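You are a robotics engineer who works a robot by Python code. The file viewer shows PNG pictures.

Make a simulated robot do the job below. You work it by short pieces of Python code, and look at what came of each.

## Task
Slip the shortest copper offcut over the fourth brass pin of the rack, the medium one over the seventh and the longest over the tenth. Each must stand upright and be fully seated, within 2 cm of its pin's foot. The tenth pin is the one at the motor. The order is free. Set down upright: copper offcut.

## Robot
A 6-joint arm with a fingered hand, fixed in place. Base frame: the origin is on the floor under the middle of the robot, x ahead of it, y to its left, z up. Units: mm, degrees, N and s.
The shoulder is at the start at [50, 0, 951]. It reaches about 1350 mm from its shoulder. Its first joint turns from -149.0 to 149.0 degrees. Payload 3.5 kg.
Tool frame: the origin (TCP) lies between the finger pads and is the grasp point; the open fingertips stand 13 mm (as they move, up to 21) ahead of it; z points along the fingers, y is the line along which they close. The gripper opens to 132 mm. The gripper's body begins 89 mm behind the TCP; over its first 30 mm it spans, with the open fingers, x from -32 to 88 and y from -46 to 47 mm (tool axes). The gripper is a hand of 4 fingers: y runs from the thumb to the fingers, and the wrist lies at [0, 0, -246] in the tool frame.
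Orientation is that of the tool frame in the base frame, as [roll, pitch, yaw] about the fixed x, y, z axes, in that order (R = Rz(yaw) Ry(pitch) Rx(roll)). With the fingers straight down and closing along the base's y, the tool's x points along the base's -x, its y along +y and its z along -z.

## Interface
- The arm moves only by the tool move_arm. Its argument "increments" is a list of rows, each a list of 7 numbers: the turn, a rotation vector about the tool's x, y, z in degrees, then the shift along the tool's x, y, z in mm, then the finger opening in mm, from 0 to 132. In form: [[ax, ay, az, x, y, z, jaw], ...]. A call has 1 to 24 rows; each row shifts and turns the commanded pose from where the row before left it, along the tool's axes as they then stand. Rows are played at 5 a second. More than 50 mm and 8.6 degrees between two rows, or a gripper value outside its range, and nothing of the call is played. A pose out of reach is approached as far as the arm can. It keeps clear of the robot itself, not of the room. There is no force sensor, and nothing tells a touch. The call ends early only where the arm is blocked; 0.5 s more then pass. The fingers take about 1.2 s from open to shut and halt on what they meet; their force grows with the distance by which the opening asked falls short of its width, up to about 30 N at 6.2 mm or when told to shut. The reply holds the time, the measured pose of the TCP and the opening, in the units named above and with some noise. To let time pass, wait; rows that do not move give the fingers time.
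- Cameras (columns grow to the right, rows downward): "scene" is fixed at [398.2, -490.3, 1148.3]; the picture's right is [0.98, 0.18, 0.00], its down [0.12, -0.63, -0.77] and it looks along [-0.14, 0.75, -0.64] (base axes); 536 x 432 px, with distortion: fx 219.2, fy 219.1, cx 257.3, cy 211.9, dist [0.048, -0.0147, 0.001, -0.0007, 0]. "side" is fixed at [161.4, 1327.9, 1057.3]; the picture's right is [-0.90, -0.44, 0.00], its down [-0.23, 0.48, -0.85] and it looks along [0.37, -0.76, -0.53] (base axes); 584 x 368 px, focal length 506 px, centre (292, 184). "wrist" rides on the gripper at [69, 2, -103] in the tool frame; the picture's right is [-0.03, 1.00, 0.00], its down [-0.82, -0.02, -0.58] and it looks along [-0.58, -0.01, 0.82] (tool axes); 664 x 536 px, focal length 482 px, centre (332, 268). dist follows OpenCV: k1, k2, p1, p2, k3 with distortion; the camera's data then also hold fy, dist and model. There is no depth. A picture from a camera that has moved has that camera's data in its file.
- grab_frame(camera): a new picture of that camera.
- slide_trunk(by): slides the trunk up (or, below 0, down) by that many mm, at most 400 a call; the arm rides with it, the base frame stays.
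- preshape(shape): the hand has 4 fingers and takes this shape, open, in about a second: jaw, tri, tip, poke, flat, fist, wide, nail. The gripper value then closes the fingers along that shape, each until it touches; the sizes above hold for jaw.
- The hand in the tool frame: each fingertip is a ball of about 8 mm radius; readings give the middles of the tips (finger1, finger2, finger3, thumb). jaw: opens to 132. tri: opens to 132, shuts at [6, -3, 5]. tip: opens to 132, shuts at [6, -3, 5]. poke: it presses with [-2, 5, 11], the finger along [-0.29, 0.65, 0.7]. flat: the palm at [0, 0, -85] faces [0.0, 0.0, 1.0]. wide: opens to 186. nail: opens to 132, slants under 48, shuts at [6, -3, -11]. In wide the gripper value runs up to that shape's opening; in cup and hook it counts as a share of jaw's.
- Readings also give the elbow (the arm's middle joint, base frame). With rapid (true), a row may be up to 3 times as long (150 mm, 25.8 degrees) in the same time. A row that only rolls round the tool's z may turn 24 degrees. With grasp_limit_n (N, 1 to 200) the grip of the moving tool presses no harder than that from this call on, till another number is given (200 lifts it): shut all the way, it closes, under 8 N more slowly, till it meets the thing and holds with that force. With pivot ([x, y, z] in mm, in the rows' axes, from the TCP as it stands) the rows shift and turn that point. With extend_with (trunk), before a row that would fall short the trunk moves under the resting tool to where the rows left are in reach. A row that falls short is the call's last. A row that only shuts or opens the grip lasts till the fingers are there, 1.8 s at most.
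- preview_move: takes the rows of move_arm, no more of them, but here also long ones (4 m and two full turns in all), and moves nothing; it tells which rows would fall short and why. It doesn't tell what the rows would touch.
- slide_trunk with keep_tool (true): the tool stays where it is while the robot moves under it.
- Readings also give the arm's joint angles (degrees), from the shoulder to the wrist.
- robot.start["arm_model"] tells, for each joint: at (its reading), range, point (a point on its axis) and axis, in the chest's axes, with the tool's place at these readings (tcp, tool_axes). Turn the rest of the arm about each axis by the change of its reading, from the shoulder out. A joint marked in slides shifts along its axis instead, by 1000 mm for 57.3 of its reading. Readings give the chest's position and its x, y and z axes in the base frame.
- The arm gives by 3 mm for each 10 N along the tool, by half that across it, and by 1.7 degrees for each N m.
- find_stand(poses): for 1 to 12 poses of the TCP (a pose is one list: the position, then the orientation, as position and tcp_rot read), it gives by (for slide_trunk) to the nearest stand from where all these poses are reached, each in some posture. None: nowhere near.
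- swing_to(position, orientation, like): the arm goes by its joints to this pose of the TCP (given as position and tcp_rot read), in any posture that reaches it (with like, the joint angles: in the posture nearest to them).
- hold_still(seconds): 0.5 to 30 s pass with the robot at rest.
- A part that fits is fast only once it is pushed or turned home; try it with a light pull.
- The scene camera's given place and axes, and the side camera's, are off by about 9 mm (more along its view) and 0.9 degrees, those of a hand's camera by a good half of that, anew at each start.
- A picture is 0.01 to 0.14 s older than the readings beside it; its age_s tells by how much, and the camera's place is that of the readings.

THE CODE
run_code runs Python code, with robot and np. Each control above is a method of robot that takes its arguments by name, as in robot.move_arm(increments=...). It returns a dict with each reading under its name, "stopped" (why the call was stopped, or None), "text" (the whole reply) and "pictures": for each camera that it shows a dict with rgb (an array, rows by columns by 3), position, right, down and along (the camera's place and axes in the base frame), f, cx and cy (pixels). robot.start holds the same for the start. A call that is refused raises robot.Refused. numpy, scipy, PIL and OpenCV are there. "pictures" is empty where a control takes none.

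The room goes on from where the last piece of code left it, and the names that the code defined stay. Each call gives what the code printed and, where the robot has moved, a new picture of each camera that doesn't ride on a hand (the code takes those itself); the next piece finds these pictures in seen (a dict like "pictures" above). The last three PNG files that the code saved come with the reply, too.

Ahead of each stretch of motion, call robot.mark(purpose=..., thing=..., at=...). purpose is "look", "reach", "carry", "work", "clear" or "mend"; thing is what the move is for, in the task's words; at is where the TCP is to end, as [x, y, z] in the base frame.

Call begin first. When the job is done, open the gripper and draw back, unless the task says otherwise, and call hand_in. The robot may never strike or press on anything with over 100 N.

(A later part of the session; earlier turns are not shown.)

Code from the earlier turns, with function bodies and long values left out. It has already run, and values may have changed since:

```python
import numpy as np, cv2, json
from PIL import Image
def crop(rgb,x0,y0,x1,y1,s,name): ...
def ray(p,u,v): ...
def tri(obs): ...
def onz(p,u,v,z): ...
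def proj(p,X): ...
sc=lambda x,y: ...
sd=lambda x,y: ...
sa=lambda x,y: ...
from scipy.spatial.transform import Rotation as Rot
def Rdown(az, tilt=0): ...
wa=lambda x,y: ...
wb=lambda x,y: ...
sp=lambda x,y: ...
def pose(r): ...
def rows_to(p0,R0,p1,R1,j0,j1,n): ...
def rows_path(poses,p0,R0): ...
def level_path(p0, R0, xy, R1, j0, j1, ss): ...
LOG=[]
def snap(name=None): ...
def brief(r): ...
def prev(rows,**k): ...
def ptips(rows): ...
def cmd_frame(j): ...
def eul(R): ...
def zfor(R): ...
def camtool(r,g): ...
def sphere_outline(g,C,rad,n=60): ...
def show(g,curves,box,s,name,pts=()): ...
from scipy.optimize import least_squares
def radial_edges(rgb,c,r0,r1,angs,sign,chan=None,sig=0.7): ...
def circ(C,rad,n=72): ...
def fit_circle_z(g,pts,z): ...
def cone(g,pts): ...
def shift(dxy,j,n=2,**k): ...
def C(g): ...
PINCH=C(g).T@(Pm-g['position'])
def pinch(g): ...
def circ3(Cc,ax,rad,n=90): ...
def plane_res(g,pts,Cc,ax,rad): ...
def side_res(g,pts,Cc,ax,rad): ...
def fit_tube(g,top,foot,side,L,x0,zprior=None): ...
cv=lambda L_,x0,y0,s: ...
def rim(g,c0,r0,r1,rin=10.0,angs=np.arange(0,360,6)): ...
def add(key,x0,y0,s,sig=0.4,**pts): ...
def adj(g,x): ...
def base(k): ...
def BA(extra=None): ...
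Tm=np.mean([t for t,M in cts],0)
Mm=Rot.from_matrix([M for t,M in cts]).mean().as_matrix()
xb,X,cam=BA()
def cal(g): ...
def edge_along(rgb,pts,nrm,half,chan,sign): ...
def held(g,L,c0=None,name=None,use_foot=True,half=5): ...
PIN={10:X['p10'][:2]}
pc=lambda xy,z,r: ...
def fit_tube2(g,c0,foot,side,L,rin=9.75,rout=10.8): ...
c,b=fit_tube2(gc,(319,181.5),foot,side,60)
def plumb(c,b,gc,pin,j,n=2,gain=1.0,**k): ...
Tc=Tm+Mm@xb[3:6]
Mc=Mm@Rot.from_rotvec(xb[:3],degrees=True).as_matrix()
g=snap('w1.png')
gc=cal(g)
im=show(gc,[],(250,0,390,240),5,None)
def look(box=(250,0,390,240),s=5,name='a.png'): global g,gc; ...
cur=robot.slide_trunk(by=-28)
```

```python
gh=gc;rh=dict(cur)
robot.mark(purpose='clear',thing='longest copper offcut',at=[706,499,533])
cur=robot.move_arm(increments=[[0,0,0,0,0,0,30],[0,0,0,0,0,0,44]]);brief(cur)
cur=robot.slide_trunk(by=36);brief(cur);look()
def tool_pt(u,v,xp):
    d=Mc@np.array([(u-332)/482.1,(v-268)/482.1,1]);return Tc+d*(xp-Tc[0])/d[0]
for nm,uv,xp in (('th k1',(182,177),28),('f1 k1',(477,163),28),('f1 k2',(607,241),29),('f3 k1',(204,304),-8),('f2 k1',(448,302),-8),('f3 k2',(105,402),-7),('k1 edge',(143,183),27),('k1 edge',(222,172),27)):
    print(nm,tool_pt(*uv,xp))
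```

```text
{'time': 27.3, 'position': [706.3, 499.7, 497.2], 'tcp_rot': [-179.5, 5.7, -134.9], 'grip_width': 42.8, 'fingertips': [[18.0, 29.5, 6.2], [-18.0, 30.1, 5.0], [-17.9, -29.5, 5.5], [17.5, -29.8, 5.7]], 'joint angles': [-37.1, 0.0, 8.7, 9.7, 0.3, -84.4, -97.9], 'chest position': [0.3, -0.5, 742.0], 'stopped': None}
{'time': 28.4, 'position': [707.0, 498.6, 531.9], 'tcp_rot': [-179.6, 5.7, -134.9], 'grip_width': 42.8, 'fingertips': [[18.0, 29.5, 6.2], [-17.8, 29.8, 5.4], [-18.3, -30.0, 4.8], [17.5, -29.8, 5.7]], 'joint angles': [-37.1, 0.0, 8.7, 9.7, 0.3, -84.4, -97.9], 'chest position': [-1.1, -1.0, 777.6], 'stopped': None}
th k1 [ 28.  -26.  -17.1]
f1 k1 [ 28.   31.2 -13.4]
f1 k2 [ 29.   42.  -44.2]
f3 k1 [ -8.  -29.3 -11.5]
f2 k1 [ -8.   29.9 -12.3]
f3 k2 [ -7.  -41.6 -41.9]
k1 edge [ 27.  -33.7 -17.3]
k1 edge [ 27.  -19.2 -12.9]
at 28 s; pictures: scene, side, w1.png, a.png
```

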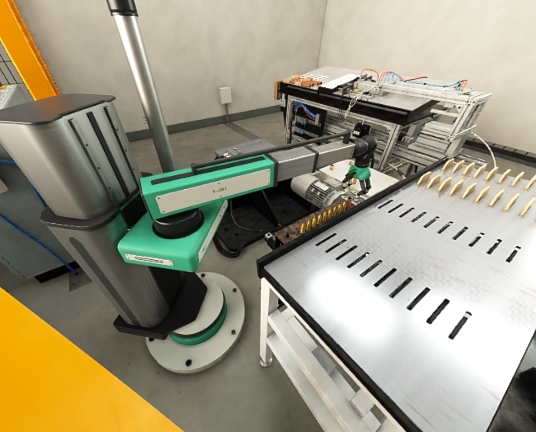

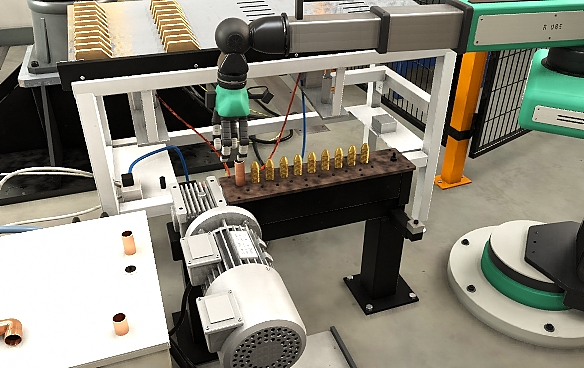

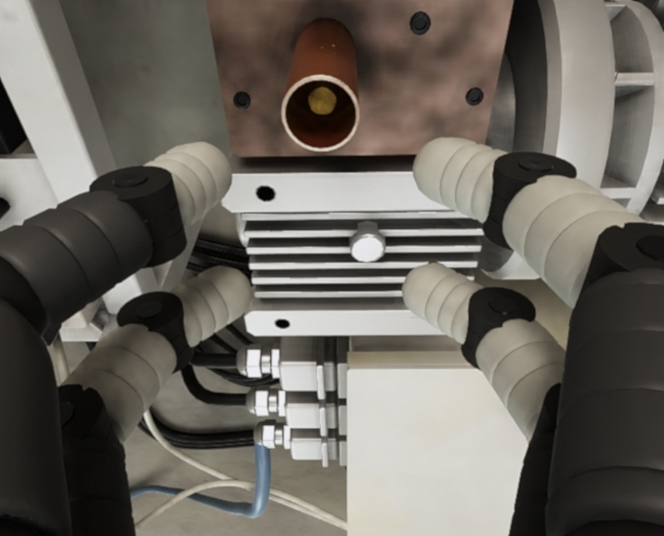

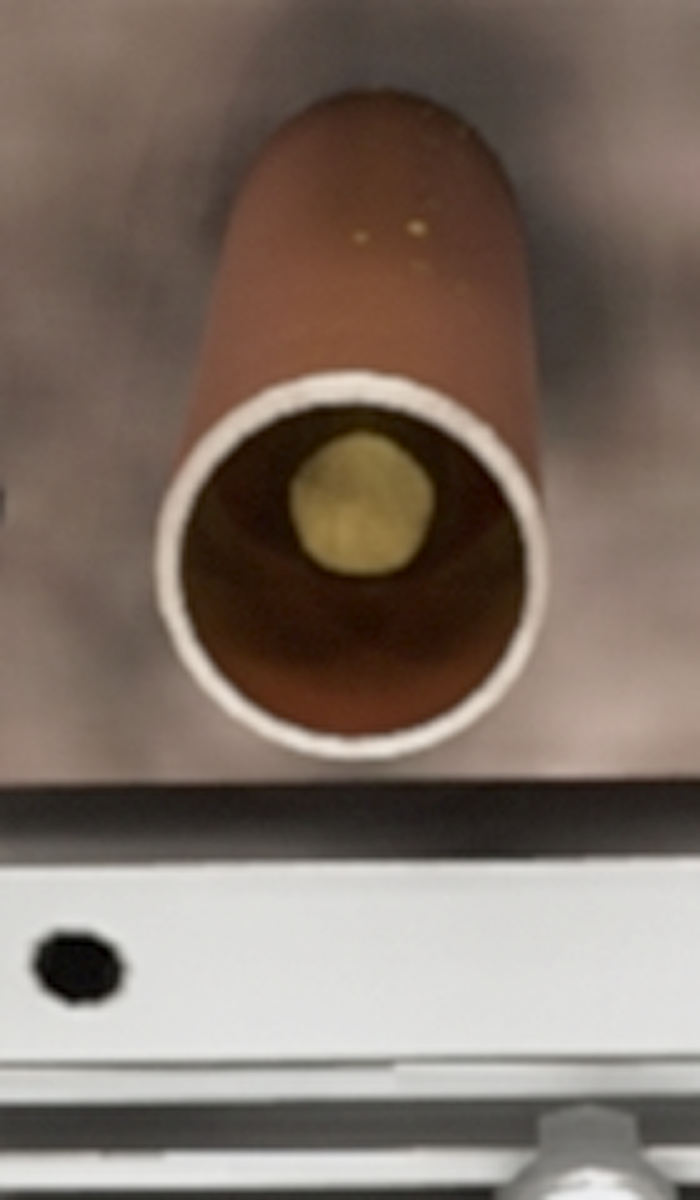

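```python
rowdir=(X['p10']-X['p1'])[:2];pitch=np.linalg.norm(rowdir)/9;rowdir/=np.linalg.norm(rowdir);AZ=np.degrees(np.arctan2(rowdir[1],rowdir[0]));print(pitch,AZ)
def fingers(yh,yo):
    S_=[]
    for x,y in ((18,yh),(-18,yo)):
        for s in (1,-1):
            t=np.array([x,s*y,4.5]);k1=np.array([x,s*(y+12),-13.5]);k2=np.array([x,s*(36+y/3),-43])
            S_+=[(*(t+(k1-t)*a),8.2) for a in np.linspace(0,1,5)]+[(*(k1+[dx,0,0]),8.5) for dx in (-3,3)]+[(*(k1+(k2-k1)*a),9.5) for a in np.linspace(0.2,1,5)]
    return np.array(S_)
prof=np.array([(10.3,z) for z in np.arange(440,476,1.)]+[(10.3-6.3*(z-475)/17,z) for z in np.arange(476,493,1.)]+[(r,492) for r in (0,1,2,3)])
def clearance(psi,th,zp,states):
    R=Rdown(psi,th);best=1e9
    for yh,yo in states:
        F=fingers(yh,yo);W=R.apply(F[:,:3]-[18,0,4.5])+[0,0,zp]
        for k in (-2,-1,1,2):
            rr=np.hypot(W[:,0]-k*pitch,W[:,1]);d=np.hypot(rr[:,None]-prof[:,0],W[:,2][:,None]-prof[:,1]).min(1)
            inside=(W[:,2]<492)&(rr<np.interp(W[:,2],prof[:53,1],prof[:53,0]));d[inside]*=-1
            best=min(best,(d-F[:,3]).min())
    return best
for zp in (478,463):
  for nm,st in (('hold shut',[(18.5,8),(18.5,14.5)]),('hold relaxed',[(18.5,14.5)]),('open30',[(23,23),(18.5,18.5)])):
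    print(zp,nm,'rows psi 0,15,30,40,45,50,55,60,70; cols tilt 5,10,20,30,35,40,45')
    print(np.array([[clearance(ps,th,zp,st) for th in (5,10,20,30,35,40,45)] for ps in (0,15,30,40,45,50,55,60,70)]))
```

```text
35.025789629475554 44.771190532151486
478 hold shut rows psi 0,15,30,40,45,50,55,60,70; cols tilt 5,10,20,30,35,40,45
[[ -8.1  -7.1  -4.9  -1.9   0.6   3.3   6. ]
 [-13.6 -12.8  -9.9  -4.2  -1.5   1.2   4.1]
 [ -9.9  -9.2  -8.5  -4.2  -1.6   0.9   3.4]
 [ -4.8  -4.7  -3.9  -1.7  -0.2   1.3   0.1]
 [ -2.1  -2.1  -1.3   0.8  -0.1  -1.4  -2.7]
 [ -0.2   0.6   1.1  -1.4  -2.8  -4.2  -5.4]
 [  1.6   2.1  -1.   -4.1  -5.5  -6.9  -7.9]
 [  1.2  -0.4  -3.6  -6.6  -8.1  -9.6 -11. ]
 [ -3.2  -4.5  -6.6  -8.   -9.6 -10.2  -9.9]]
478 hold relaxed rows psi 0,15,30,40,45,50,55,60,70; cols tilt 5,10,20,30,35,40,45
[[ -2.1  -1.    1.1   3.5   5.1   7.1   9.4]
 [-10.3  -9.4  -7.4  -3.7  -0.9   1.9   4.7]
 [ -9.9  -9.2  -8.5  -4.2  -1.6   0.9   3.4]
 [ -4.8  -4.7  -3.9  -1.7  -0.2   1.3   0.1]
 [ -2.1  -2.1  -1.3   0.8  -0.1  -1.4  -2.7]
 [ -0.2   0.6   1.1  -1.4  -2.8  -4.2  -5.4]
 [  1.6   2.1  -1.   -4.1  -5.5  -6.9  -7.9]
 [  1.2  -0.4  -3.6  -6.6  -8.1  -9.6 -11. ]
 [ -3.2  -4.5  -6.6  -8.   -9.6 -10.2  -9.9]]
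478 open30 rows psi 0,15,30,40,45,50,55,60,70; cols tilt 5,10,20,30,35,40,45
[[  1.6   2.7   4.8   7.2   8.5  10.2  12.2]
 [ -6.6  -5.6  -3.7  -1.2   1.    3.5   6.1]
 [-10.5  -9.8  -9.2  -4.2  -1.5   0.9   3.3]
 [ -7.2  -6.5  -5.9  -4.2  -1.5   0.9   0.1]
 [ -5.2  -4.5  -3.9  -3.4  -1.5  -1.4  -2.7]
 [ -2.7  -2.   -1.9  -1.4  -2.8  -4.2  -5.4]
 [  0.    0.7  -1.   -4.1  -5.5  -6.9  -7.9]
 [  1.   -0.4  -3.6  -6.6  -8.1  -9.6 -11. ]
 [ -3.3  -4.6  -6.6  -8.4  -9.6 -10.4 -11.1]]
463 hold shut rows psi 0,15,30,40,45,50,55,60,70; cols tilt 5,10,20,30,35,40,45
[[-10.5 -10.5 -10.2  -7.4  -5.7  -3.7  -1.5]
 [-16.2 -16.6 -16.8 -13.1 -10.7  -8.   -5.2]
 [-13.4 -14.2 -14.5 -13.1 -11.9 -10.2  -7.7]
 [-10.3 -10.8 -10.9 -11.2  -9.2  -7.5  -5.7]
 [ -8.8  -9.6  -9.3  -8.7  -8.3  -6.6  -7.3]
 [ -6.8  -7.7  -9.4  -7.5  -8.   -9.4 -10.3]
 [ -4.4  -5.2  -7.6  -9.4 -10.8 -12.1 -13.3]
 [ -4.   -5.6  -8.8 -11.9 -13.4 -14.8 -16.1]
 [ -8.9 -10.4 -13.2 -16.1 -15.4 -15.3 -15.2]]
463 hold relaxed rows psi 0,15,30,40,45,50,55,60,70; cols tilt 5,10,20,30,35,40,45
[[ -4.   -4.   -3.9  -1.7  -0.3   1.3   3.1]
 [-12.7 -12.8 -12.7 -10.1  -8.6  -6.2  -3.8]
 [-13.4 -14.2 -14.5 -13.1 -11.9 -10.2  -7.7]
 [ -9.9  -9.9 -10.9 -11.2  -9.2  -7.5  -5.7]
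 [ -8.8  -9.6  -9.3  -8.7  -8.3  -6.6  -7.3]
 [ -6.8  -7.7  -9.4  -7.5  -8.   -9.4 -10.3]
 [ -4.4  -5.2  -7.6  -9.4 -10.8 -12.1 -13.3]
 [ -4.   -5.6  -8.8 -11.9 -13.4 -14.8 -16.1]
 [ -8.9 -10.4 -13.2 -16.1 -15.4 -15.3 -15.2]]
463 open30 rows psi 0,15,30,40,45,50,55,60,70; cols tilt 5,10,20,30,35,40,45
[[  0.    0.    0.    2.    3.3   4.7   6.4]
 [ -8.9  -9.   -9.   -6.5  -5.1  -3.3  -1.4]
 [-12.9 -13.3 -14.4 -14.6 -13.7 -11.2  -8.8]
 [ -9.9 -10.6 -11.2 -12.2 -12.6 -13.2 -11.8]
 [ -8.1  -8.6  -9.2 -11.3 -11.3 -10.9 -11.4]
 [ -6.2  -6.9  -8.3  -8.7  -9.4 -10.6 -10.3]
 [ -4.4  -5.3  -7.7  -9.4 -10.8 -12.1 -13.3]
 [ -4.   -5.6  -8.8 -11.9 -13.4 -14.8 -16.1]
 [ -9.  -10.5 -13.4 -16.1 -15.7 -15.6 -15.9]]
at 28 s; pictures: none, as the robot has not moved
```

```python
print('old pinch in tool',Tc+Mc@PINCH)
PT=np.array([18,-0.6,4.5])
def pinch2(gc): return gc['position']+C(gc)@Mc.T@(PT-Tc)
c10,e=rim(gc,(320.5,113.5),26,42,rin=9.72);print('seated top',c10,e)
def goto_over(xy,R1,like):
    t=np.array(xy)-R1.apply(PT)[:2]
    return robot.swing_to(position=[*map(float,t),float(zfor(R1))],orientation=eul(R1),like=like)
R1=Rdown(45,25)
tg=X['med']-[0,0,7]-R1.apply(PT)
robot.mark(purpose='reach',thing='medium copper offcut',at=[float(v) for v in tg])
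cur=goto_over(X['med'][:2],R1,[-47,0,13.5,14.5,0,-65,-88]);brief(cur)
p,R=pose(cur);dz=(X['med'][2]+22)-(p+R.apply(PT))[2];print(dz)
cur=robot.slide_trunk(by=float(dz));brief(cur);look((220,0,420,240),4);print(pinch2(gc))
```

```text
old pinch in tool [18.3  0.4  5.2]
seated top [693.2 483.3 499.7] 0.02326792434762557
{'time': 30.0, 'position': [784.2, 780.9, 554.6], 'tcp_rot': [-179.9, 24.8, -134.8], 'grip_width': 42.8, 'fingertips': [[18.0, 29.5, 6.2], [-17.8, 29.8, 5.4], [-18.3, -30.0, 4.8], [17.5, -29.8, 5.7]], 'joint angles': [-46.9, 0.0, 13.5, 14.5, -0.8, -65.3, -88.1], 'chest position': [0.6, 0.2, 779.0], 'stopped': None}
-55.78829941909328
{'time': 31.0, 'position': [784.5, 780.2, 497.5], 'tcp_rot': [-179.9, 24.8, -134.8], 'grip_width': 42.8, 'fingertips': [[18.0, 29.5, 6.2], [-17.8, 29.8, 5.4], [-18.3, -30.0, 4.8], [17.5, -29.8, 5.7]], 'joint angles': [-46.9, 0.0, 13.5, 14.5, -0.8, -65.3, -88.1], 'chest position': [-0.4, 0.5, 721.0], 'stopped': None}
[774.1 770.1 485.6]
at 31 s; pictures: scene, side, w1.png, a.png
```

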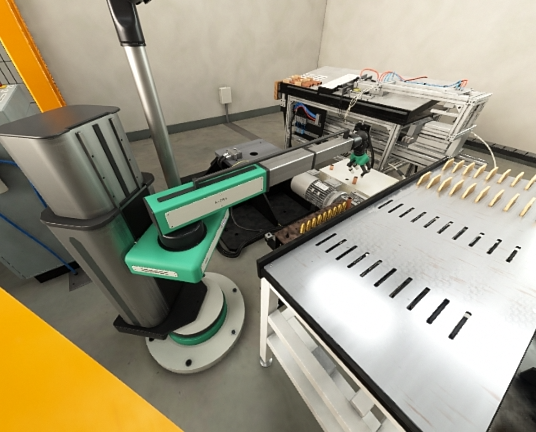

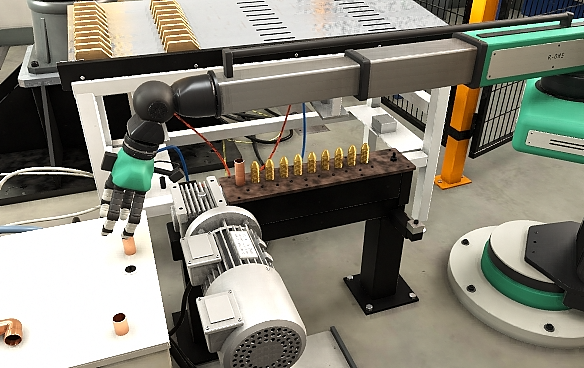

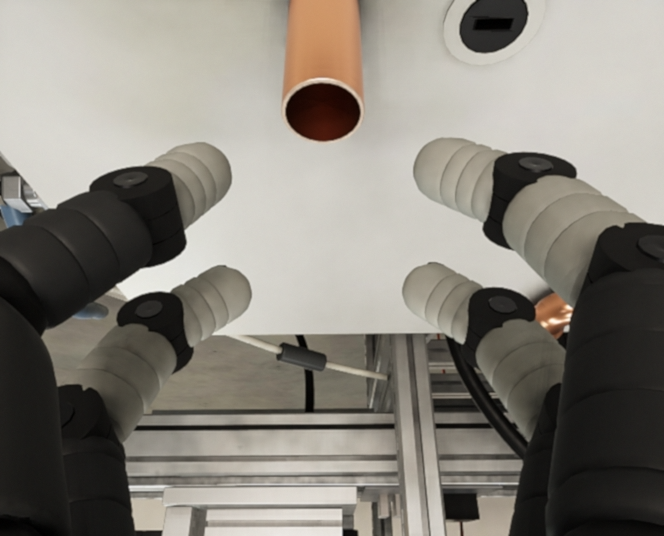

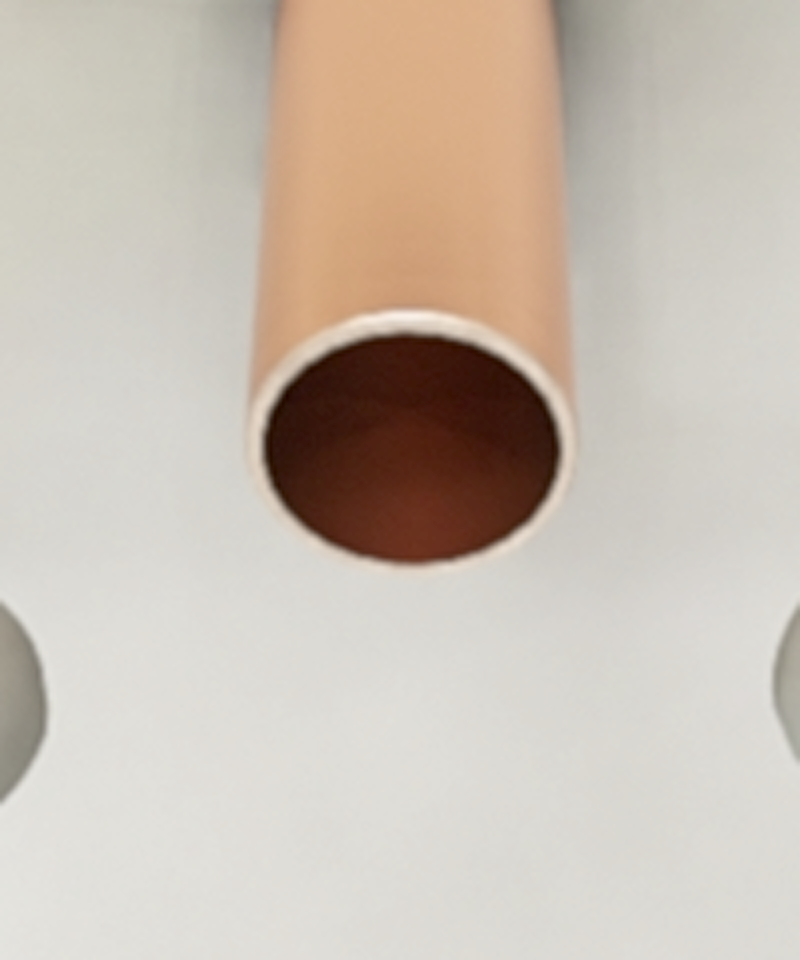

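```python
c,e=rim(gc,(323,111.5),22,42,rin=9.72);d=c-pinch2(gc);print(c,e,d)
if np.linalg.norm(d[:2])<4:
    cur=robot.slide_trunk(by=float(d[2]-7.5));brief(cur);look((220,0,420,260),4)
    c,e=rim(gc,(321.5,195),24,50,rin=9.72);print(c,e,c-pinch2(gc))
```

```text
[773.7 770.7 464.6] 0.031662868668906816 [ -0.4   0.6 -21.1]
{'time': 32.0, 'position': [783.5, 779.9, 471.1], 'tcp_rot': [-179.9, 24.8, -134.8], 'grip_width': 42.8, 'fingertips': [[18.0, 29.5, 6.2], [-17.8, 29.8, 5.4], [-18.3, -30.0, 4.8], [17.5, -29.8, 5.7]], 'joint angles': [-46.9, 0.0, 13.5, 14.5, -0.8, -65.3, -88.1], 'chest position': [-0.2, 0.7, 694.1], 'stopped': None}
[773.6 768.6 464.2] 0.13740594364983985 [-0.3  0.4  5.5]
at 32 s; pictures: scene, side, w1.png, a.png
```

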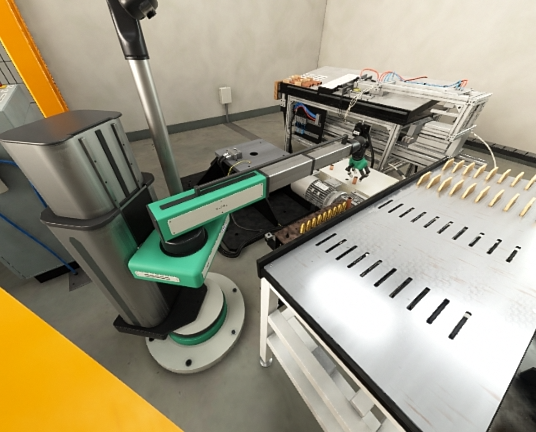

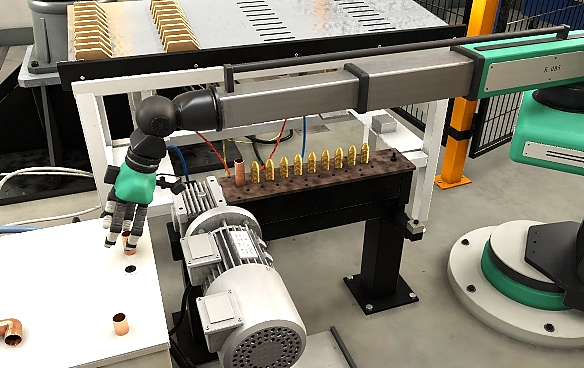

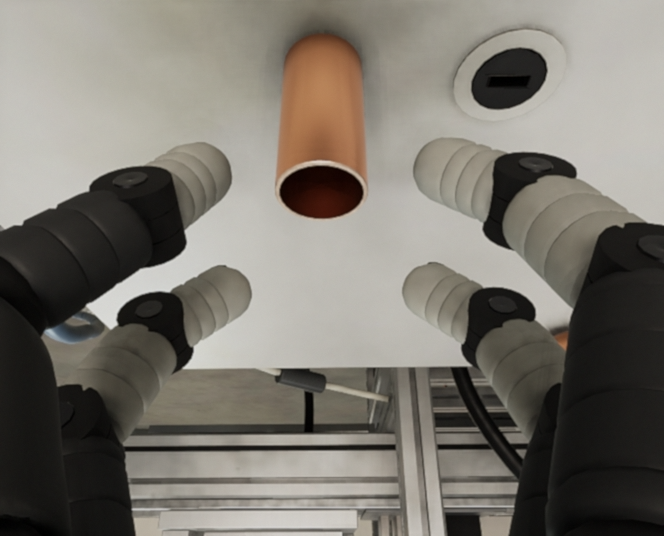

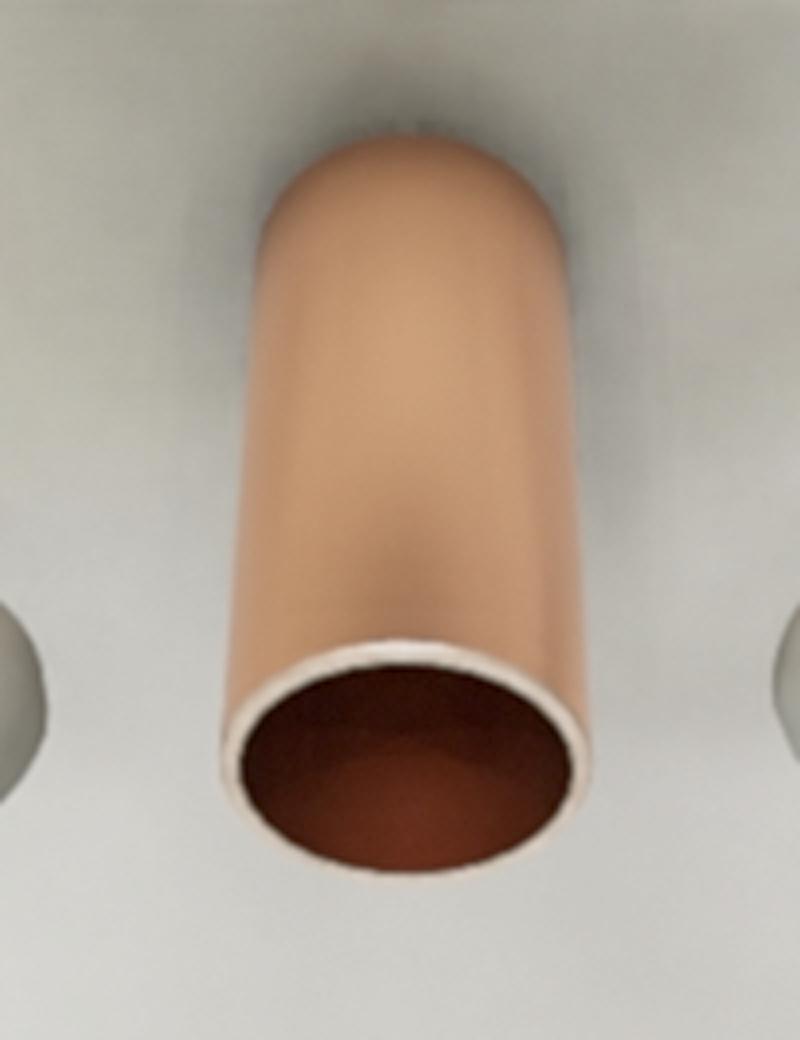

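```python
cur=robot.move_arm(increments=[[0,0,0,0,0,0,j] for j in (34,26,18.5,18.5,18.5)],grasp_limit_n=8);brief(cur);look((220,0,420,260),4)
```

```text
{'time': 34.7, 'position': [783.4, 779.9, 471.2], 'tcp_rot': [-179.9, 24.8, -134.8], 'grip_width': 18.7, 'fingertips': [[18.4, 16.2, 4.7], [-18.3, 11.8, 4.1], [-18.3, -12.2, 4.0], [18.1, -17.2, 4.9]], 'joint angles': [-46.9, 0.0, 13.5, 14.5, -0.8, -65.3, -88.1], 'chest position': [-0.2, 0.7, 694.2], 'stopped': None}
at 35 s; pictures: scene, side, w1.png, a.png
```

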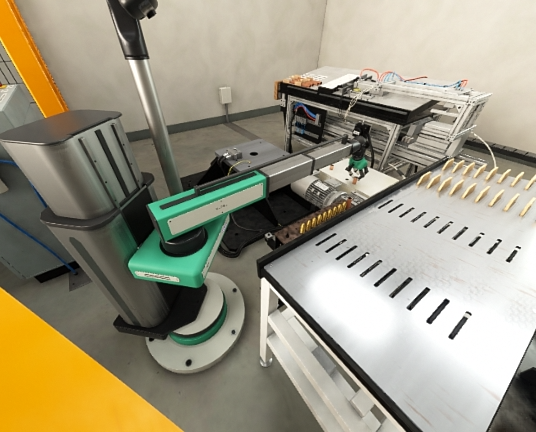

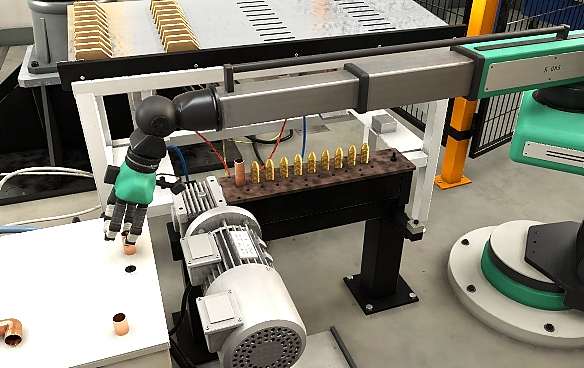

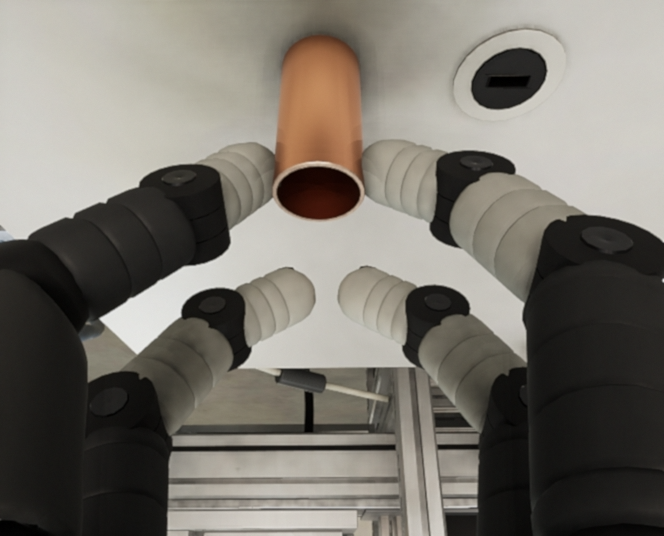

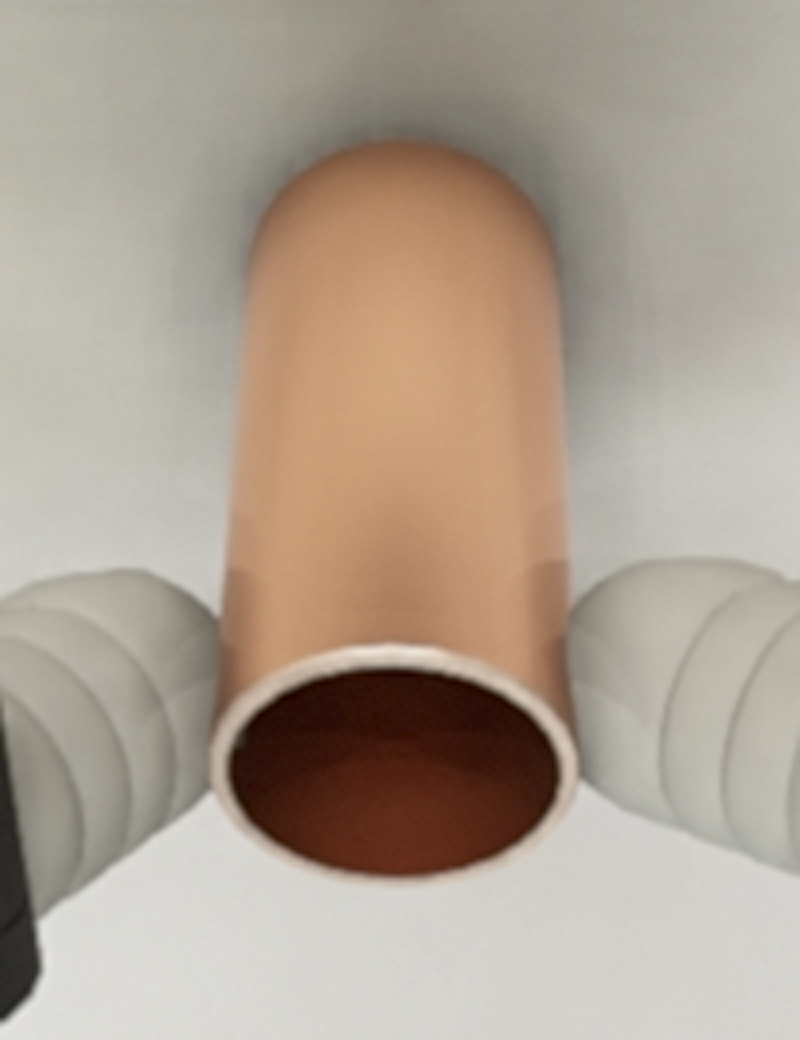

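```python
def held(g,L,c0,name=None,r0=20,r1=50,chan=(1,0,-1),half=4,rin=9.72,rout=10.8):
    rgb=g['rgb']
    E=radial_edges(rgb,c0,r0,r1,np.arange(0,360,5),1)[:,:2]
    z0=g['position'][2]-60;x,_=fit_circle_z(g,E,z0);c=g['position']+(np.array([x[0],x[1],z0])-g['position'])*rin/x[2];ax=np.array([0,0,1.])
    for it in range(3):
        b=c-L*ax;F=proj(g,circ3(b,ax,rout));fc=proj(g,b);up=fc-proj(g,c);up/=np.linalg.norm(up)
        N=np.gradient(F,axis=0)[:,::-1]*[1,-1];N/=np.linalg.norm(N,axis=1)[:,None];N*=np.sign(((F-fc)*N).sum(1))[:,None];m=N@up>0.4
        foot=edge_along(rgb,F[m],N[m],half*(2.5 if it==0 else 1),chan,-1)
        sp_,sn=[],[]
        for t in np.linspace(0.6,0.95,5):
            q=c-L*t*ax;d=q-g['position'];n=np.cross(d,ax);n/=np.linalg.norm(n)
            for s in (1,-1):
                a=proj(g,q+s*rout*n);nn=a-proj(g,q);sp_.append(a);sn.append(nn/np.linalg.norm(nn))
        side=edge_along(rgb,np.array(sp_),np.array(sn),half,chan,-1)
        def un(x):
            a=np.array([x[3],x[4],1.]);return x[:3],a/np.linalg.norm(a)
        def f(x):
            c_,a=un(x);return np.r_[plane_res(g,E,c_,a,rin),0.6*plane_res(g,foot,c_-L*a,a,rout),0.5*side_res(g,side,c_,a,rout)]
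        s=least_squares(f,[*c,0,0],loss='soft_l1',f_scale=0.15);c,ax=un(s.x)
    if name: show(g,[proj(g,circ3(c,ax,rin)),proj(g,circ3(c-L*ax,ax,rout))],(220,0,420,250),4,name,pts=np.vstack([foot[::3],side]))
    print('top',c,'foot',c-L*ax,'lean',np.round(np.degrees(ax[:2]),1),'res',round(float(np.std(s.fun)),2),'top-pinch',c-pinch2(g))
    return c,c-L*ax
held(cal(LOG[-2][1]),45,(321.5,191));held(gc,45,(318.5,192))
row=np.array([np.cos(np.radians(AZ)),np.sin(np.radians(AZ))])
PIN[10]=np.array([692.9,484.6]);PIN[7]=PIN[10]-3*35*row;PIN[4]=PIN[10]-6*35*row;print(PIN)
robot.mark(purpose='carry',thing='medium copper offcut',at=[628,421,491])
cur=robot.slide_trunk(by=93);brief(cur);look();c,b=held(gc,45,(318.5,192),'a.png')
```

```text
top [774.  769.  463.7] foot [774.1 769.2 418.7] lean [-0.1 -0.3] res 0.04 top-pinch [0.1 0.8 5.1]
top [774.7 768.6 463.8] foot [774.8 769.1 418.8] lean [-0.1 -0.6] res 0.04 top-pinch [0.8 0.5 5.1]
{10: array([692.9, 484.6]), 7: array([618.4, 410.7]), 4: array([543.8, 336.7])}
{'time': 36.3, 'position': [784.3, 780.7, 562.4], 'tcp_rot': [-180.0, 24.9, -134.8], 'grip_width': 18.5, 'fingertips': [[17.7, 17.4, 4.6], [-18.5, 14.7, 5.4], [-18.1, -14.5, 5.2], [18.1, -17.2, 4.9]], 'joint angles': [-46.9, 0.0, 13.5, 14.4, -0.8, -65.1, -88.1], 'chest position': [0.1, 0.5, 786.3], 'stopped': None}
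top [774.9 770.  554.9] foot [775.  771.2 509.9] lean [-0.1 -1.5] res 0.04 top-pinch [0.9 0.6 4.3]
at 36 s; pictures: scene, side, w1.png, a.png
```

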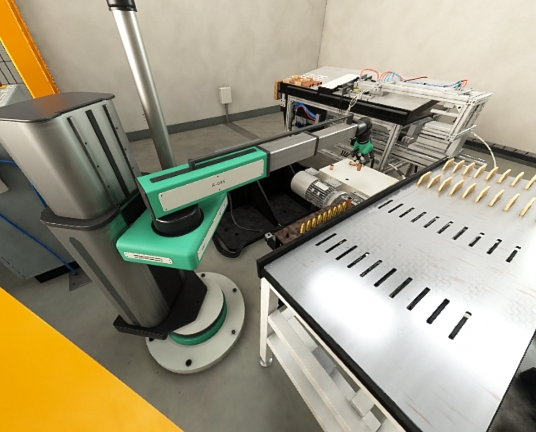

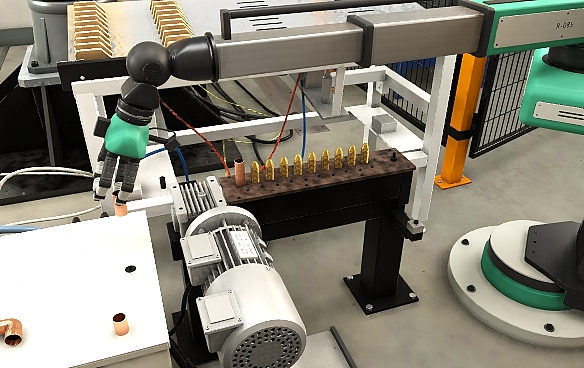

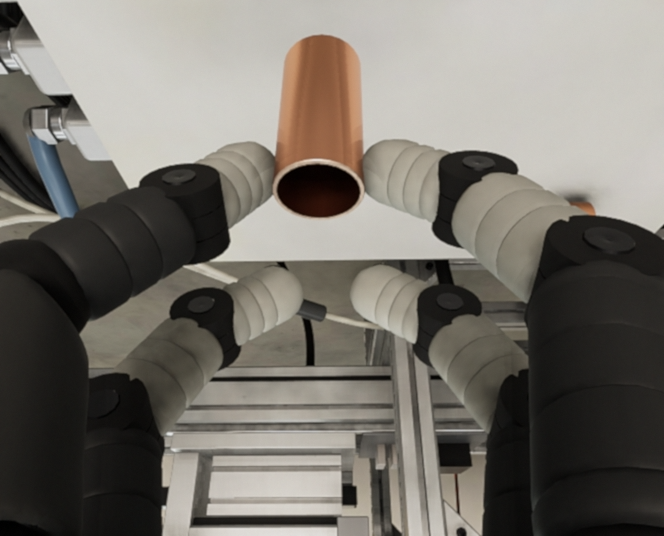

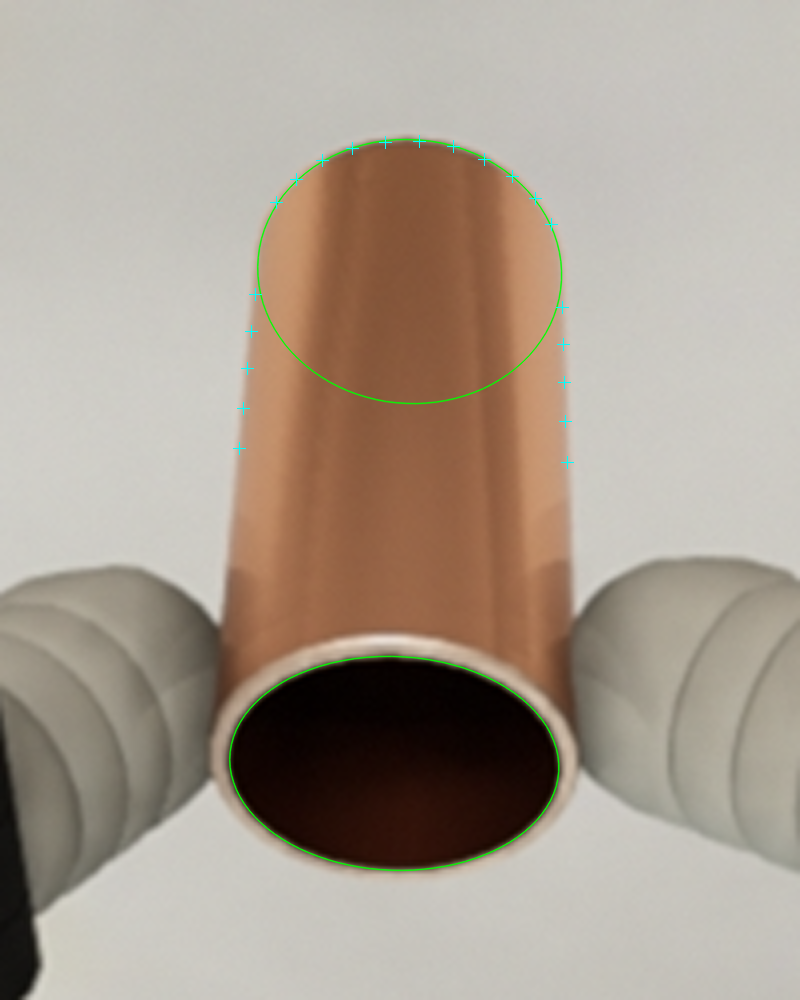

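```python
def carry_to(c,b,gc,pin,like):
    p,R=pose(cur);pt=gc['position']-C(gc)@Mc.T@Tc
    ax=(c-b)/np.linalg.norm(c-b);Q=Rot.from_rotvec(np.cross(ax,[0,0,1]));R1=Q*R
    t=np.array(pin)+Q.apply(pt-b)[:2]
    return robot.swing_to(position=[*map(float,t),float(zfor(R1))],orientation=eul(R1),like=like)
cur=carry_to(c,b,gc,PIN[7],[-34,0,3,4,5,-66,-100]);brief(cur);look((220,0,420,250),4)
crop(robot.grab_frame(camera='side')['pictures']['side']['rgb'],230,120,330,200,11,'b.png')
```

```text
{'time': 38.5, 'position': [627.0, 421.9, 560.4], 'tcp_rot': [-179.2, 23.8, -134.4], 'grip_width': 18.5, 'fingertips': [[17.7, 17.4, 4.6], [-18.5, 14.7, 5.4], [-18.1, -14.5, 5.2], [18.1, -17.2, 4.9]], 'joint angles': [-34.9, 0.0, 3.5, 4.3, 3.8, -66.5, -101.4], 'chest position': [0.1, 0.5, 786.3], 'stopped': None}
at 39 s; pictures: scene, side, w1.png, a.png, b.png
```

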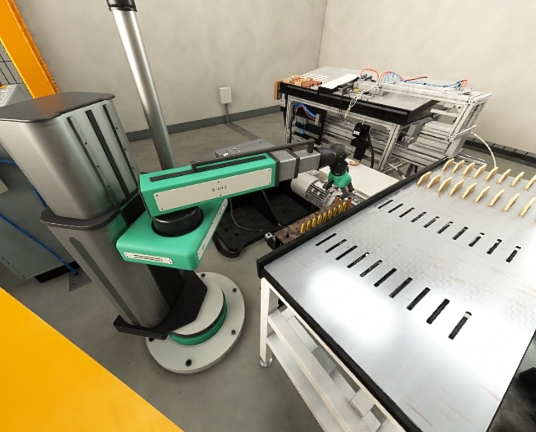

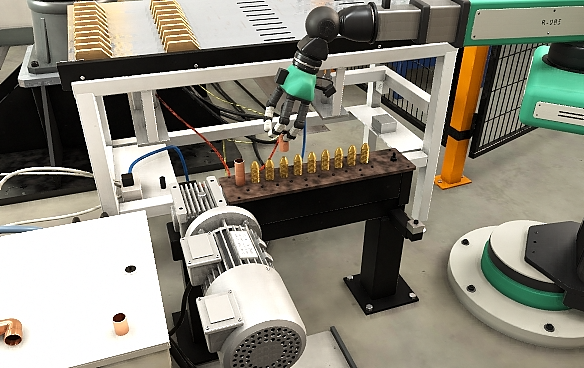

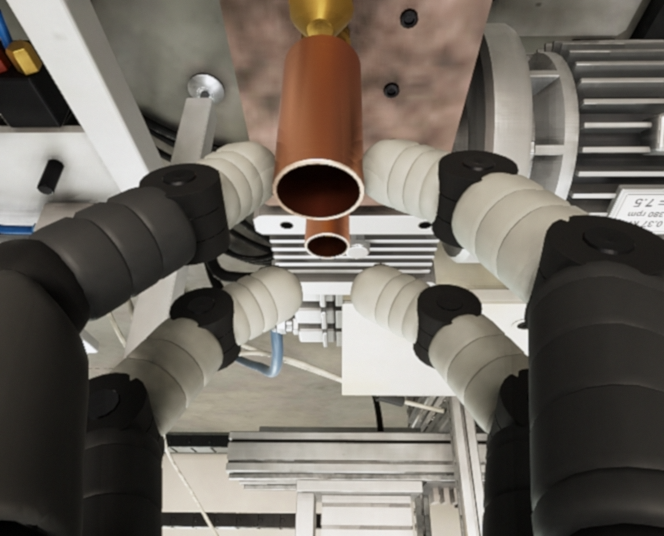

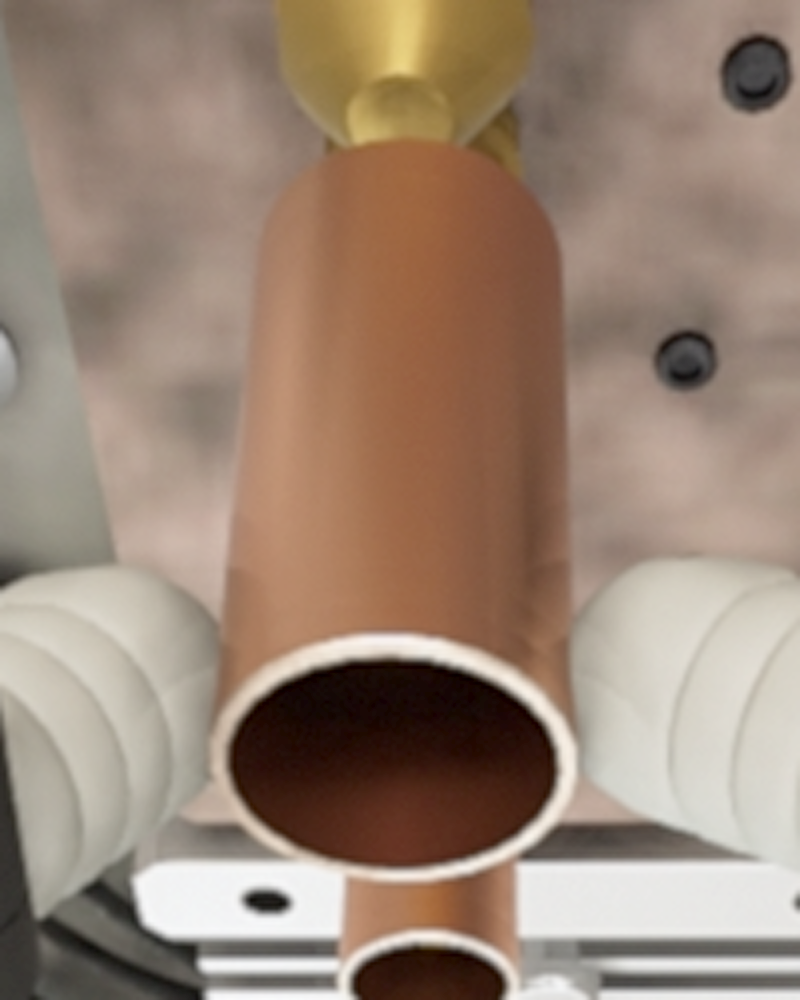

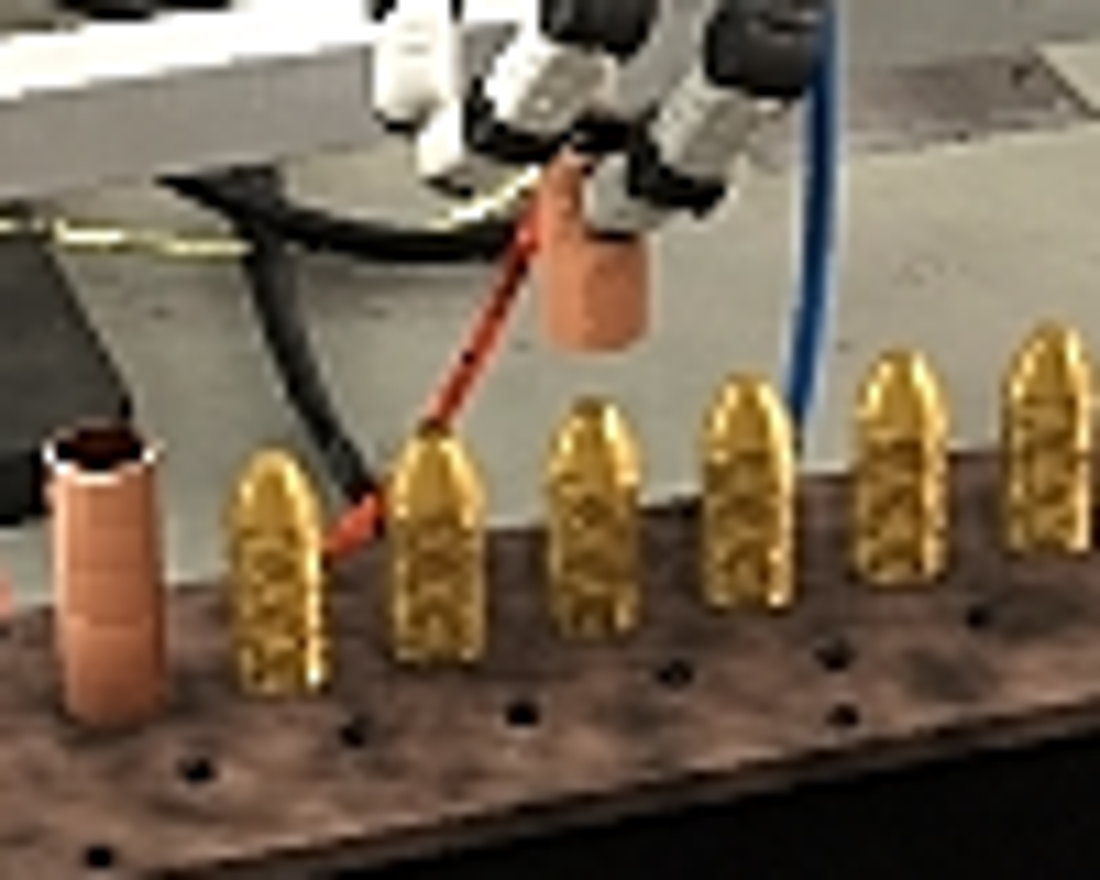

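```python
gp=cal(LOG[-2][1]);mv=lambda v:gc['position']+C(gc)@C(gp).T@(v-gp['position'])
c2,b2=mv(c),mv(b);print(c2,b2,rim(gc,(318.5,190),20,50,rin=9.72))
for z in (489,491,493): print(z,onz(gc,220+399/4-.5,116/4-.5,z))
sh=np.array(cv([(276,10),(280,50),(295,90),(535,10),(531,50),(515,92)],220,0,4));print(fit_circle_z(gc,sh,475))
print('h9',onz(gc,220+755/4-.5,74/4-.5,440),X['h9'],'h10',onz(gc,220+686/4-.5,360/4-.5,440),X['h10'])
```

```text
[617.9 409.8 554.9] [617.8 409.9 509.9] (array([618.1, 409.8, 554.8]), np.float64(0.08951309310464536))
489 [619.3 409.7 489. ]
491 [618.3 408.8 491. ]
493 [617.4 408.  493. ]
(array([620.3, 410.9,  10.6]), np.float64(0.08454874126680587))
h9 [614.3 453.2 440. ] [642.1 474.7 439.5] h10 [641.8 475.3 440. ] [663.7 502.4 440.3]
at 39 s; pictures: none, as the robot has not moved
```

```python
cur=robot.slide_trunk(by=-42);brief(cur);look((220,0,420,330),3)
print(rim(gc,(318.5,190),20,50,rin=9.72)[0]-pinch2(gc),pinch2(gc))
```

```text
{'time': 39.6, 'position': [627.4, 420.6, 518.4], 'tcp_rot': [-179.1, 23.7, -134.3], 'grip_width': 18.5, 'fingertips': [[17.7, 17.4, 4.6], [-18.5, 14.7, 5.4], [-18.1, -14.5, 5.2], [18.1, -17.2, 4.9]], 'joint angles': [-34.9, 0.0, 3.5, 4.3, 3.8, -66.6, -101.4], 'chest position': [0.5, 0.3, 744.3], 'stopped': None}
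[ 0.  -0.2  5.2] [616.3 409.4 509. ]
at 40 s; pictures: scene, side, w1.png, a.png
```

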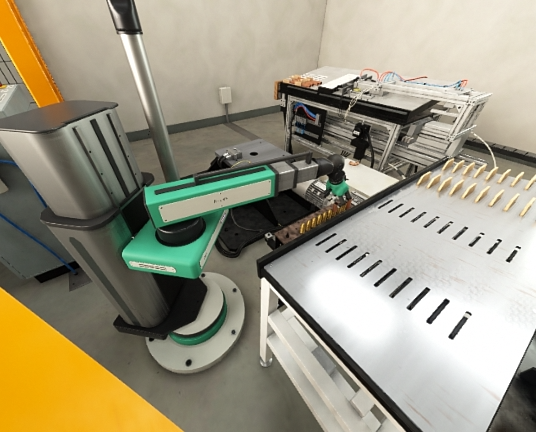

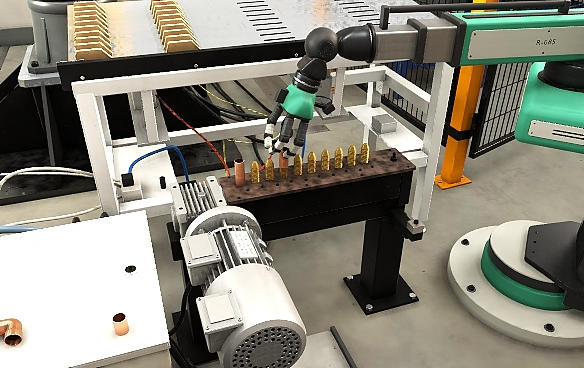

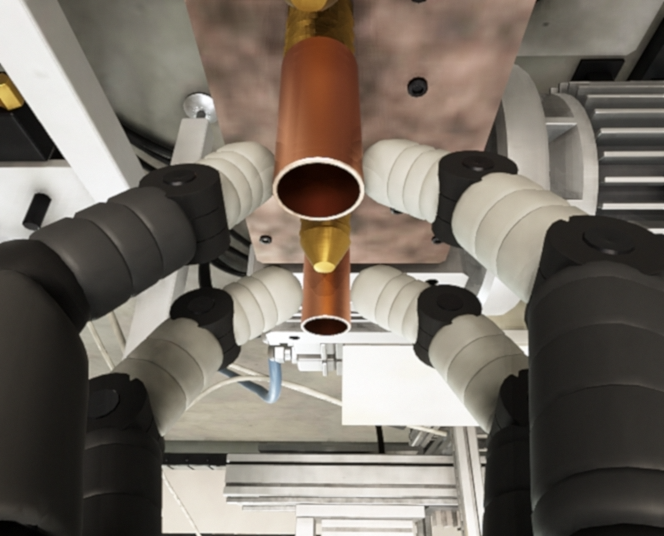

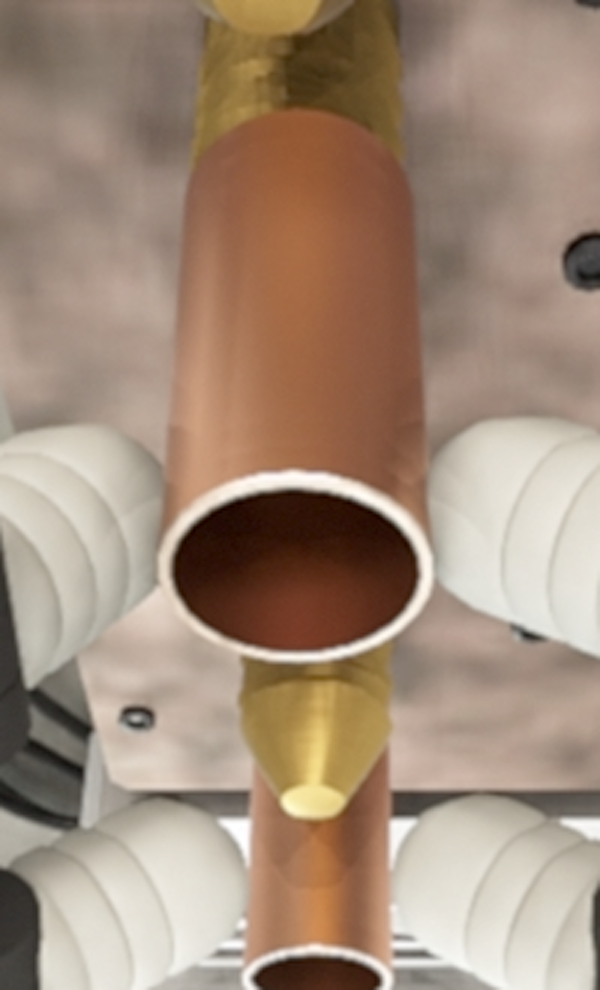

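```python
cur=robot.slide_trunk(by=-28);brief(cur);look((220,0,420,400),3)
crop(robot.grab_frame(camera='side')['pictures']['side']['rgb'],230,120,330,200,11,'b.png');print(pinch2(gc))
```

```text
{'time': 40.6, 'position': [627.9, 421.2, 491.0], 'tcp_rot': [-179.1, 23.7, -134.3], 'grip_width': 18.3, 'fingertips': [[17.7, 17.4, 4.6], [-18.5, 14.7, 5.4], [-18.1, -14.5, 5.2], [18.1, -17.2, 4.9]], 'joint angles': [-34.9, 0.0, 3.5, 4.3, 3.8, -66.6, -101.4], 'chest position': [1.0, -1.0, 716.4], 'stopped': None}
[616.3 409.9 480.7]
at 41 s; pictures: scene, side, w1.png, a.png, b.png
```

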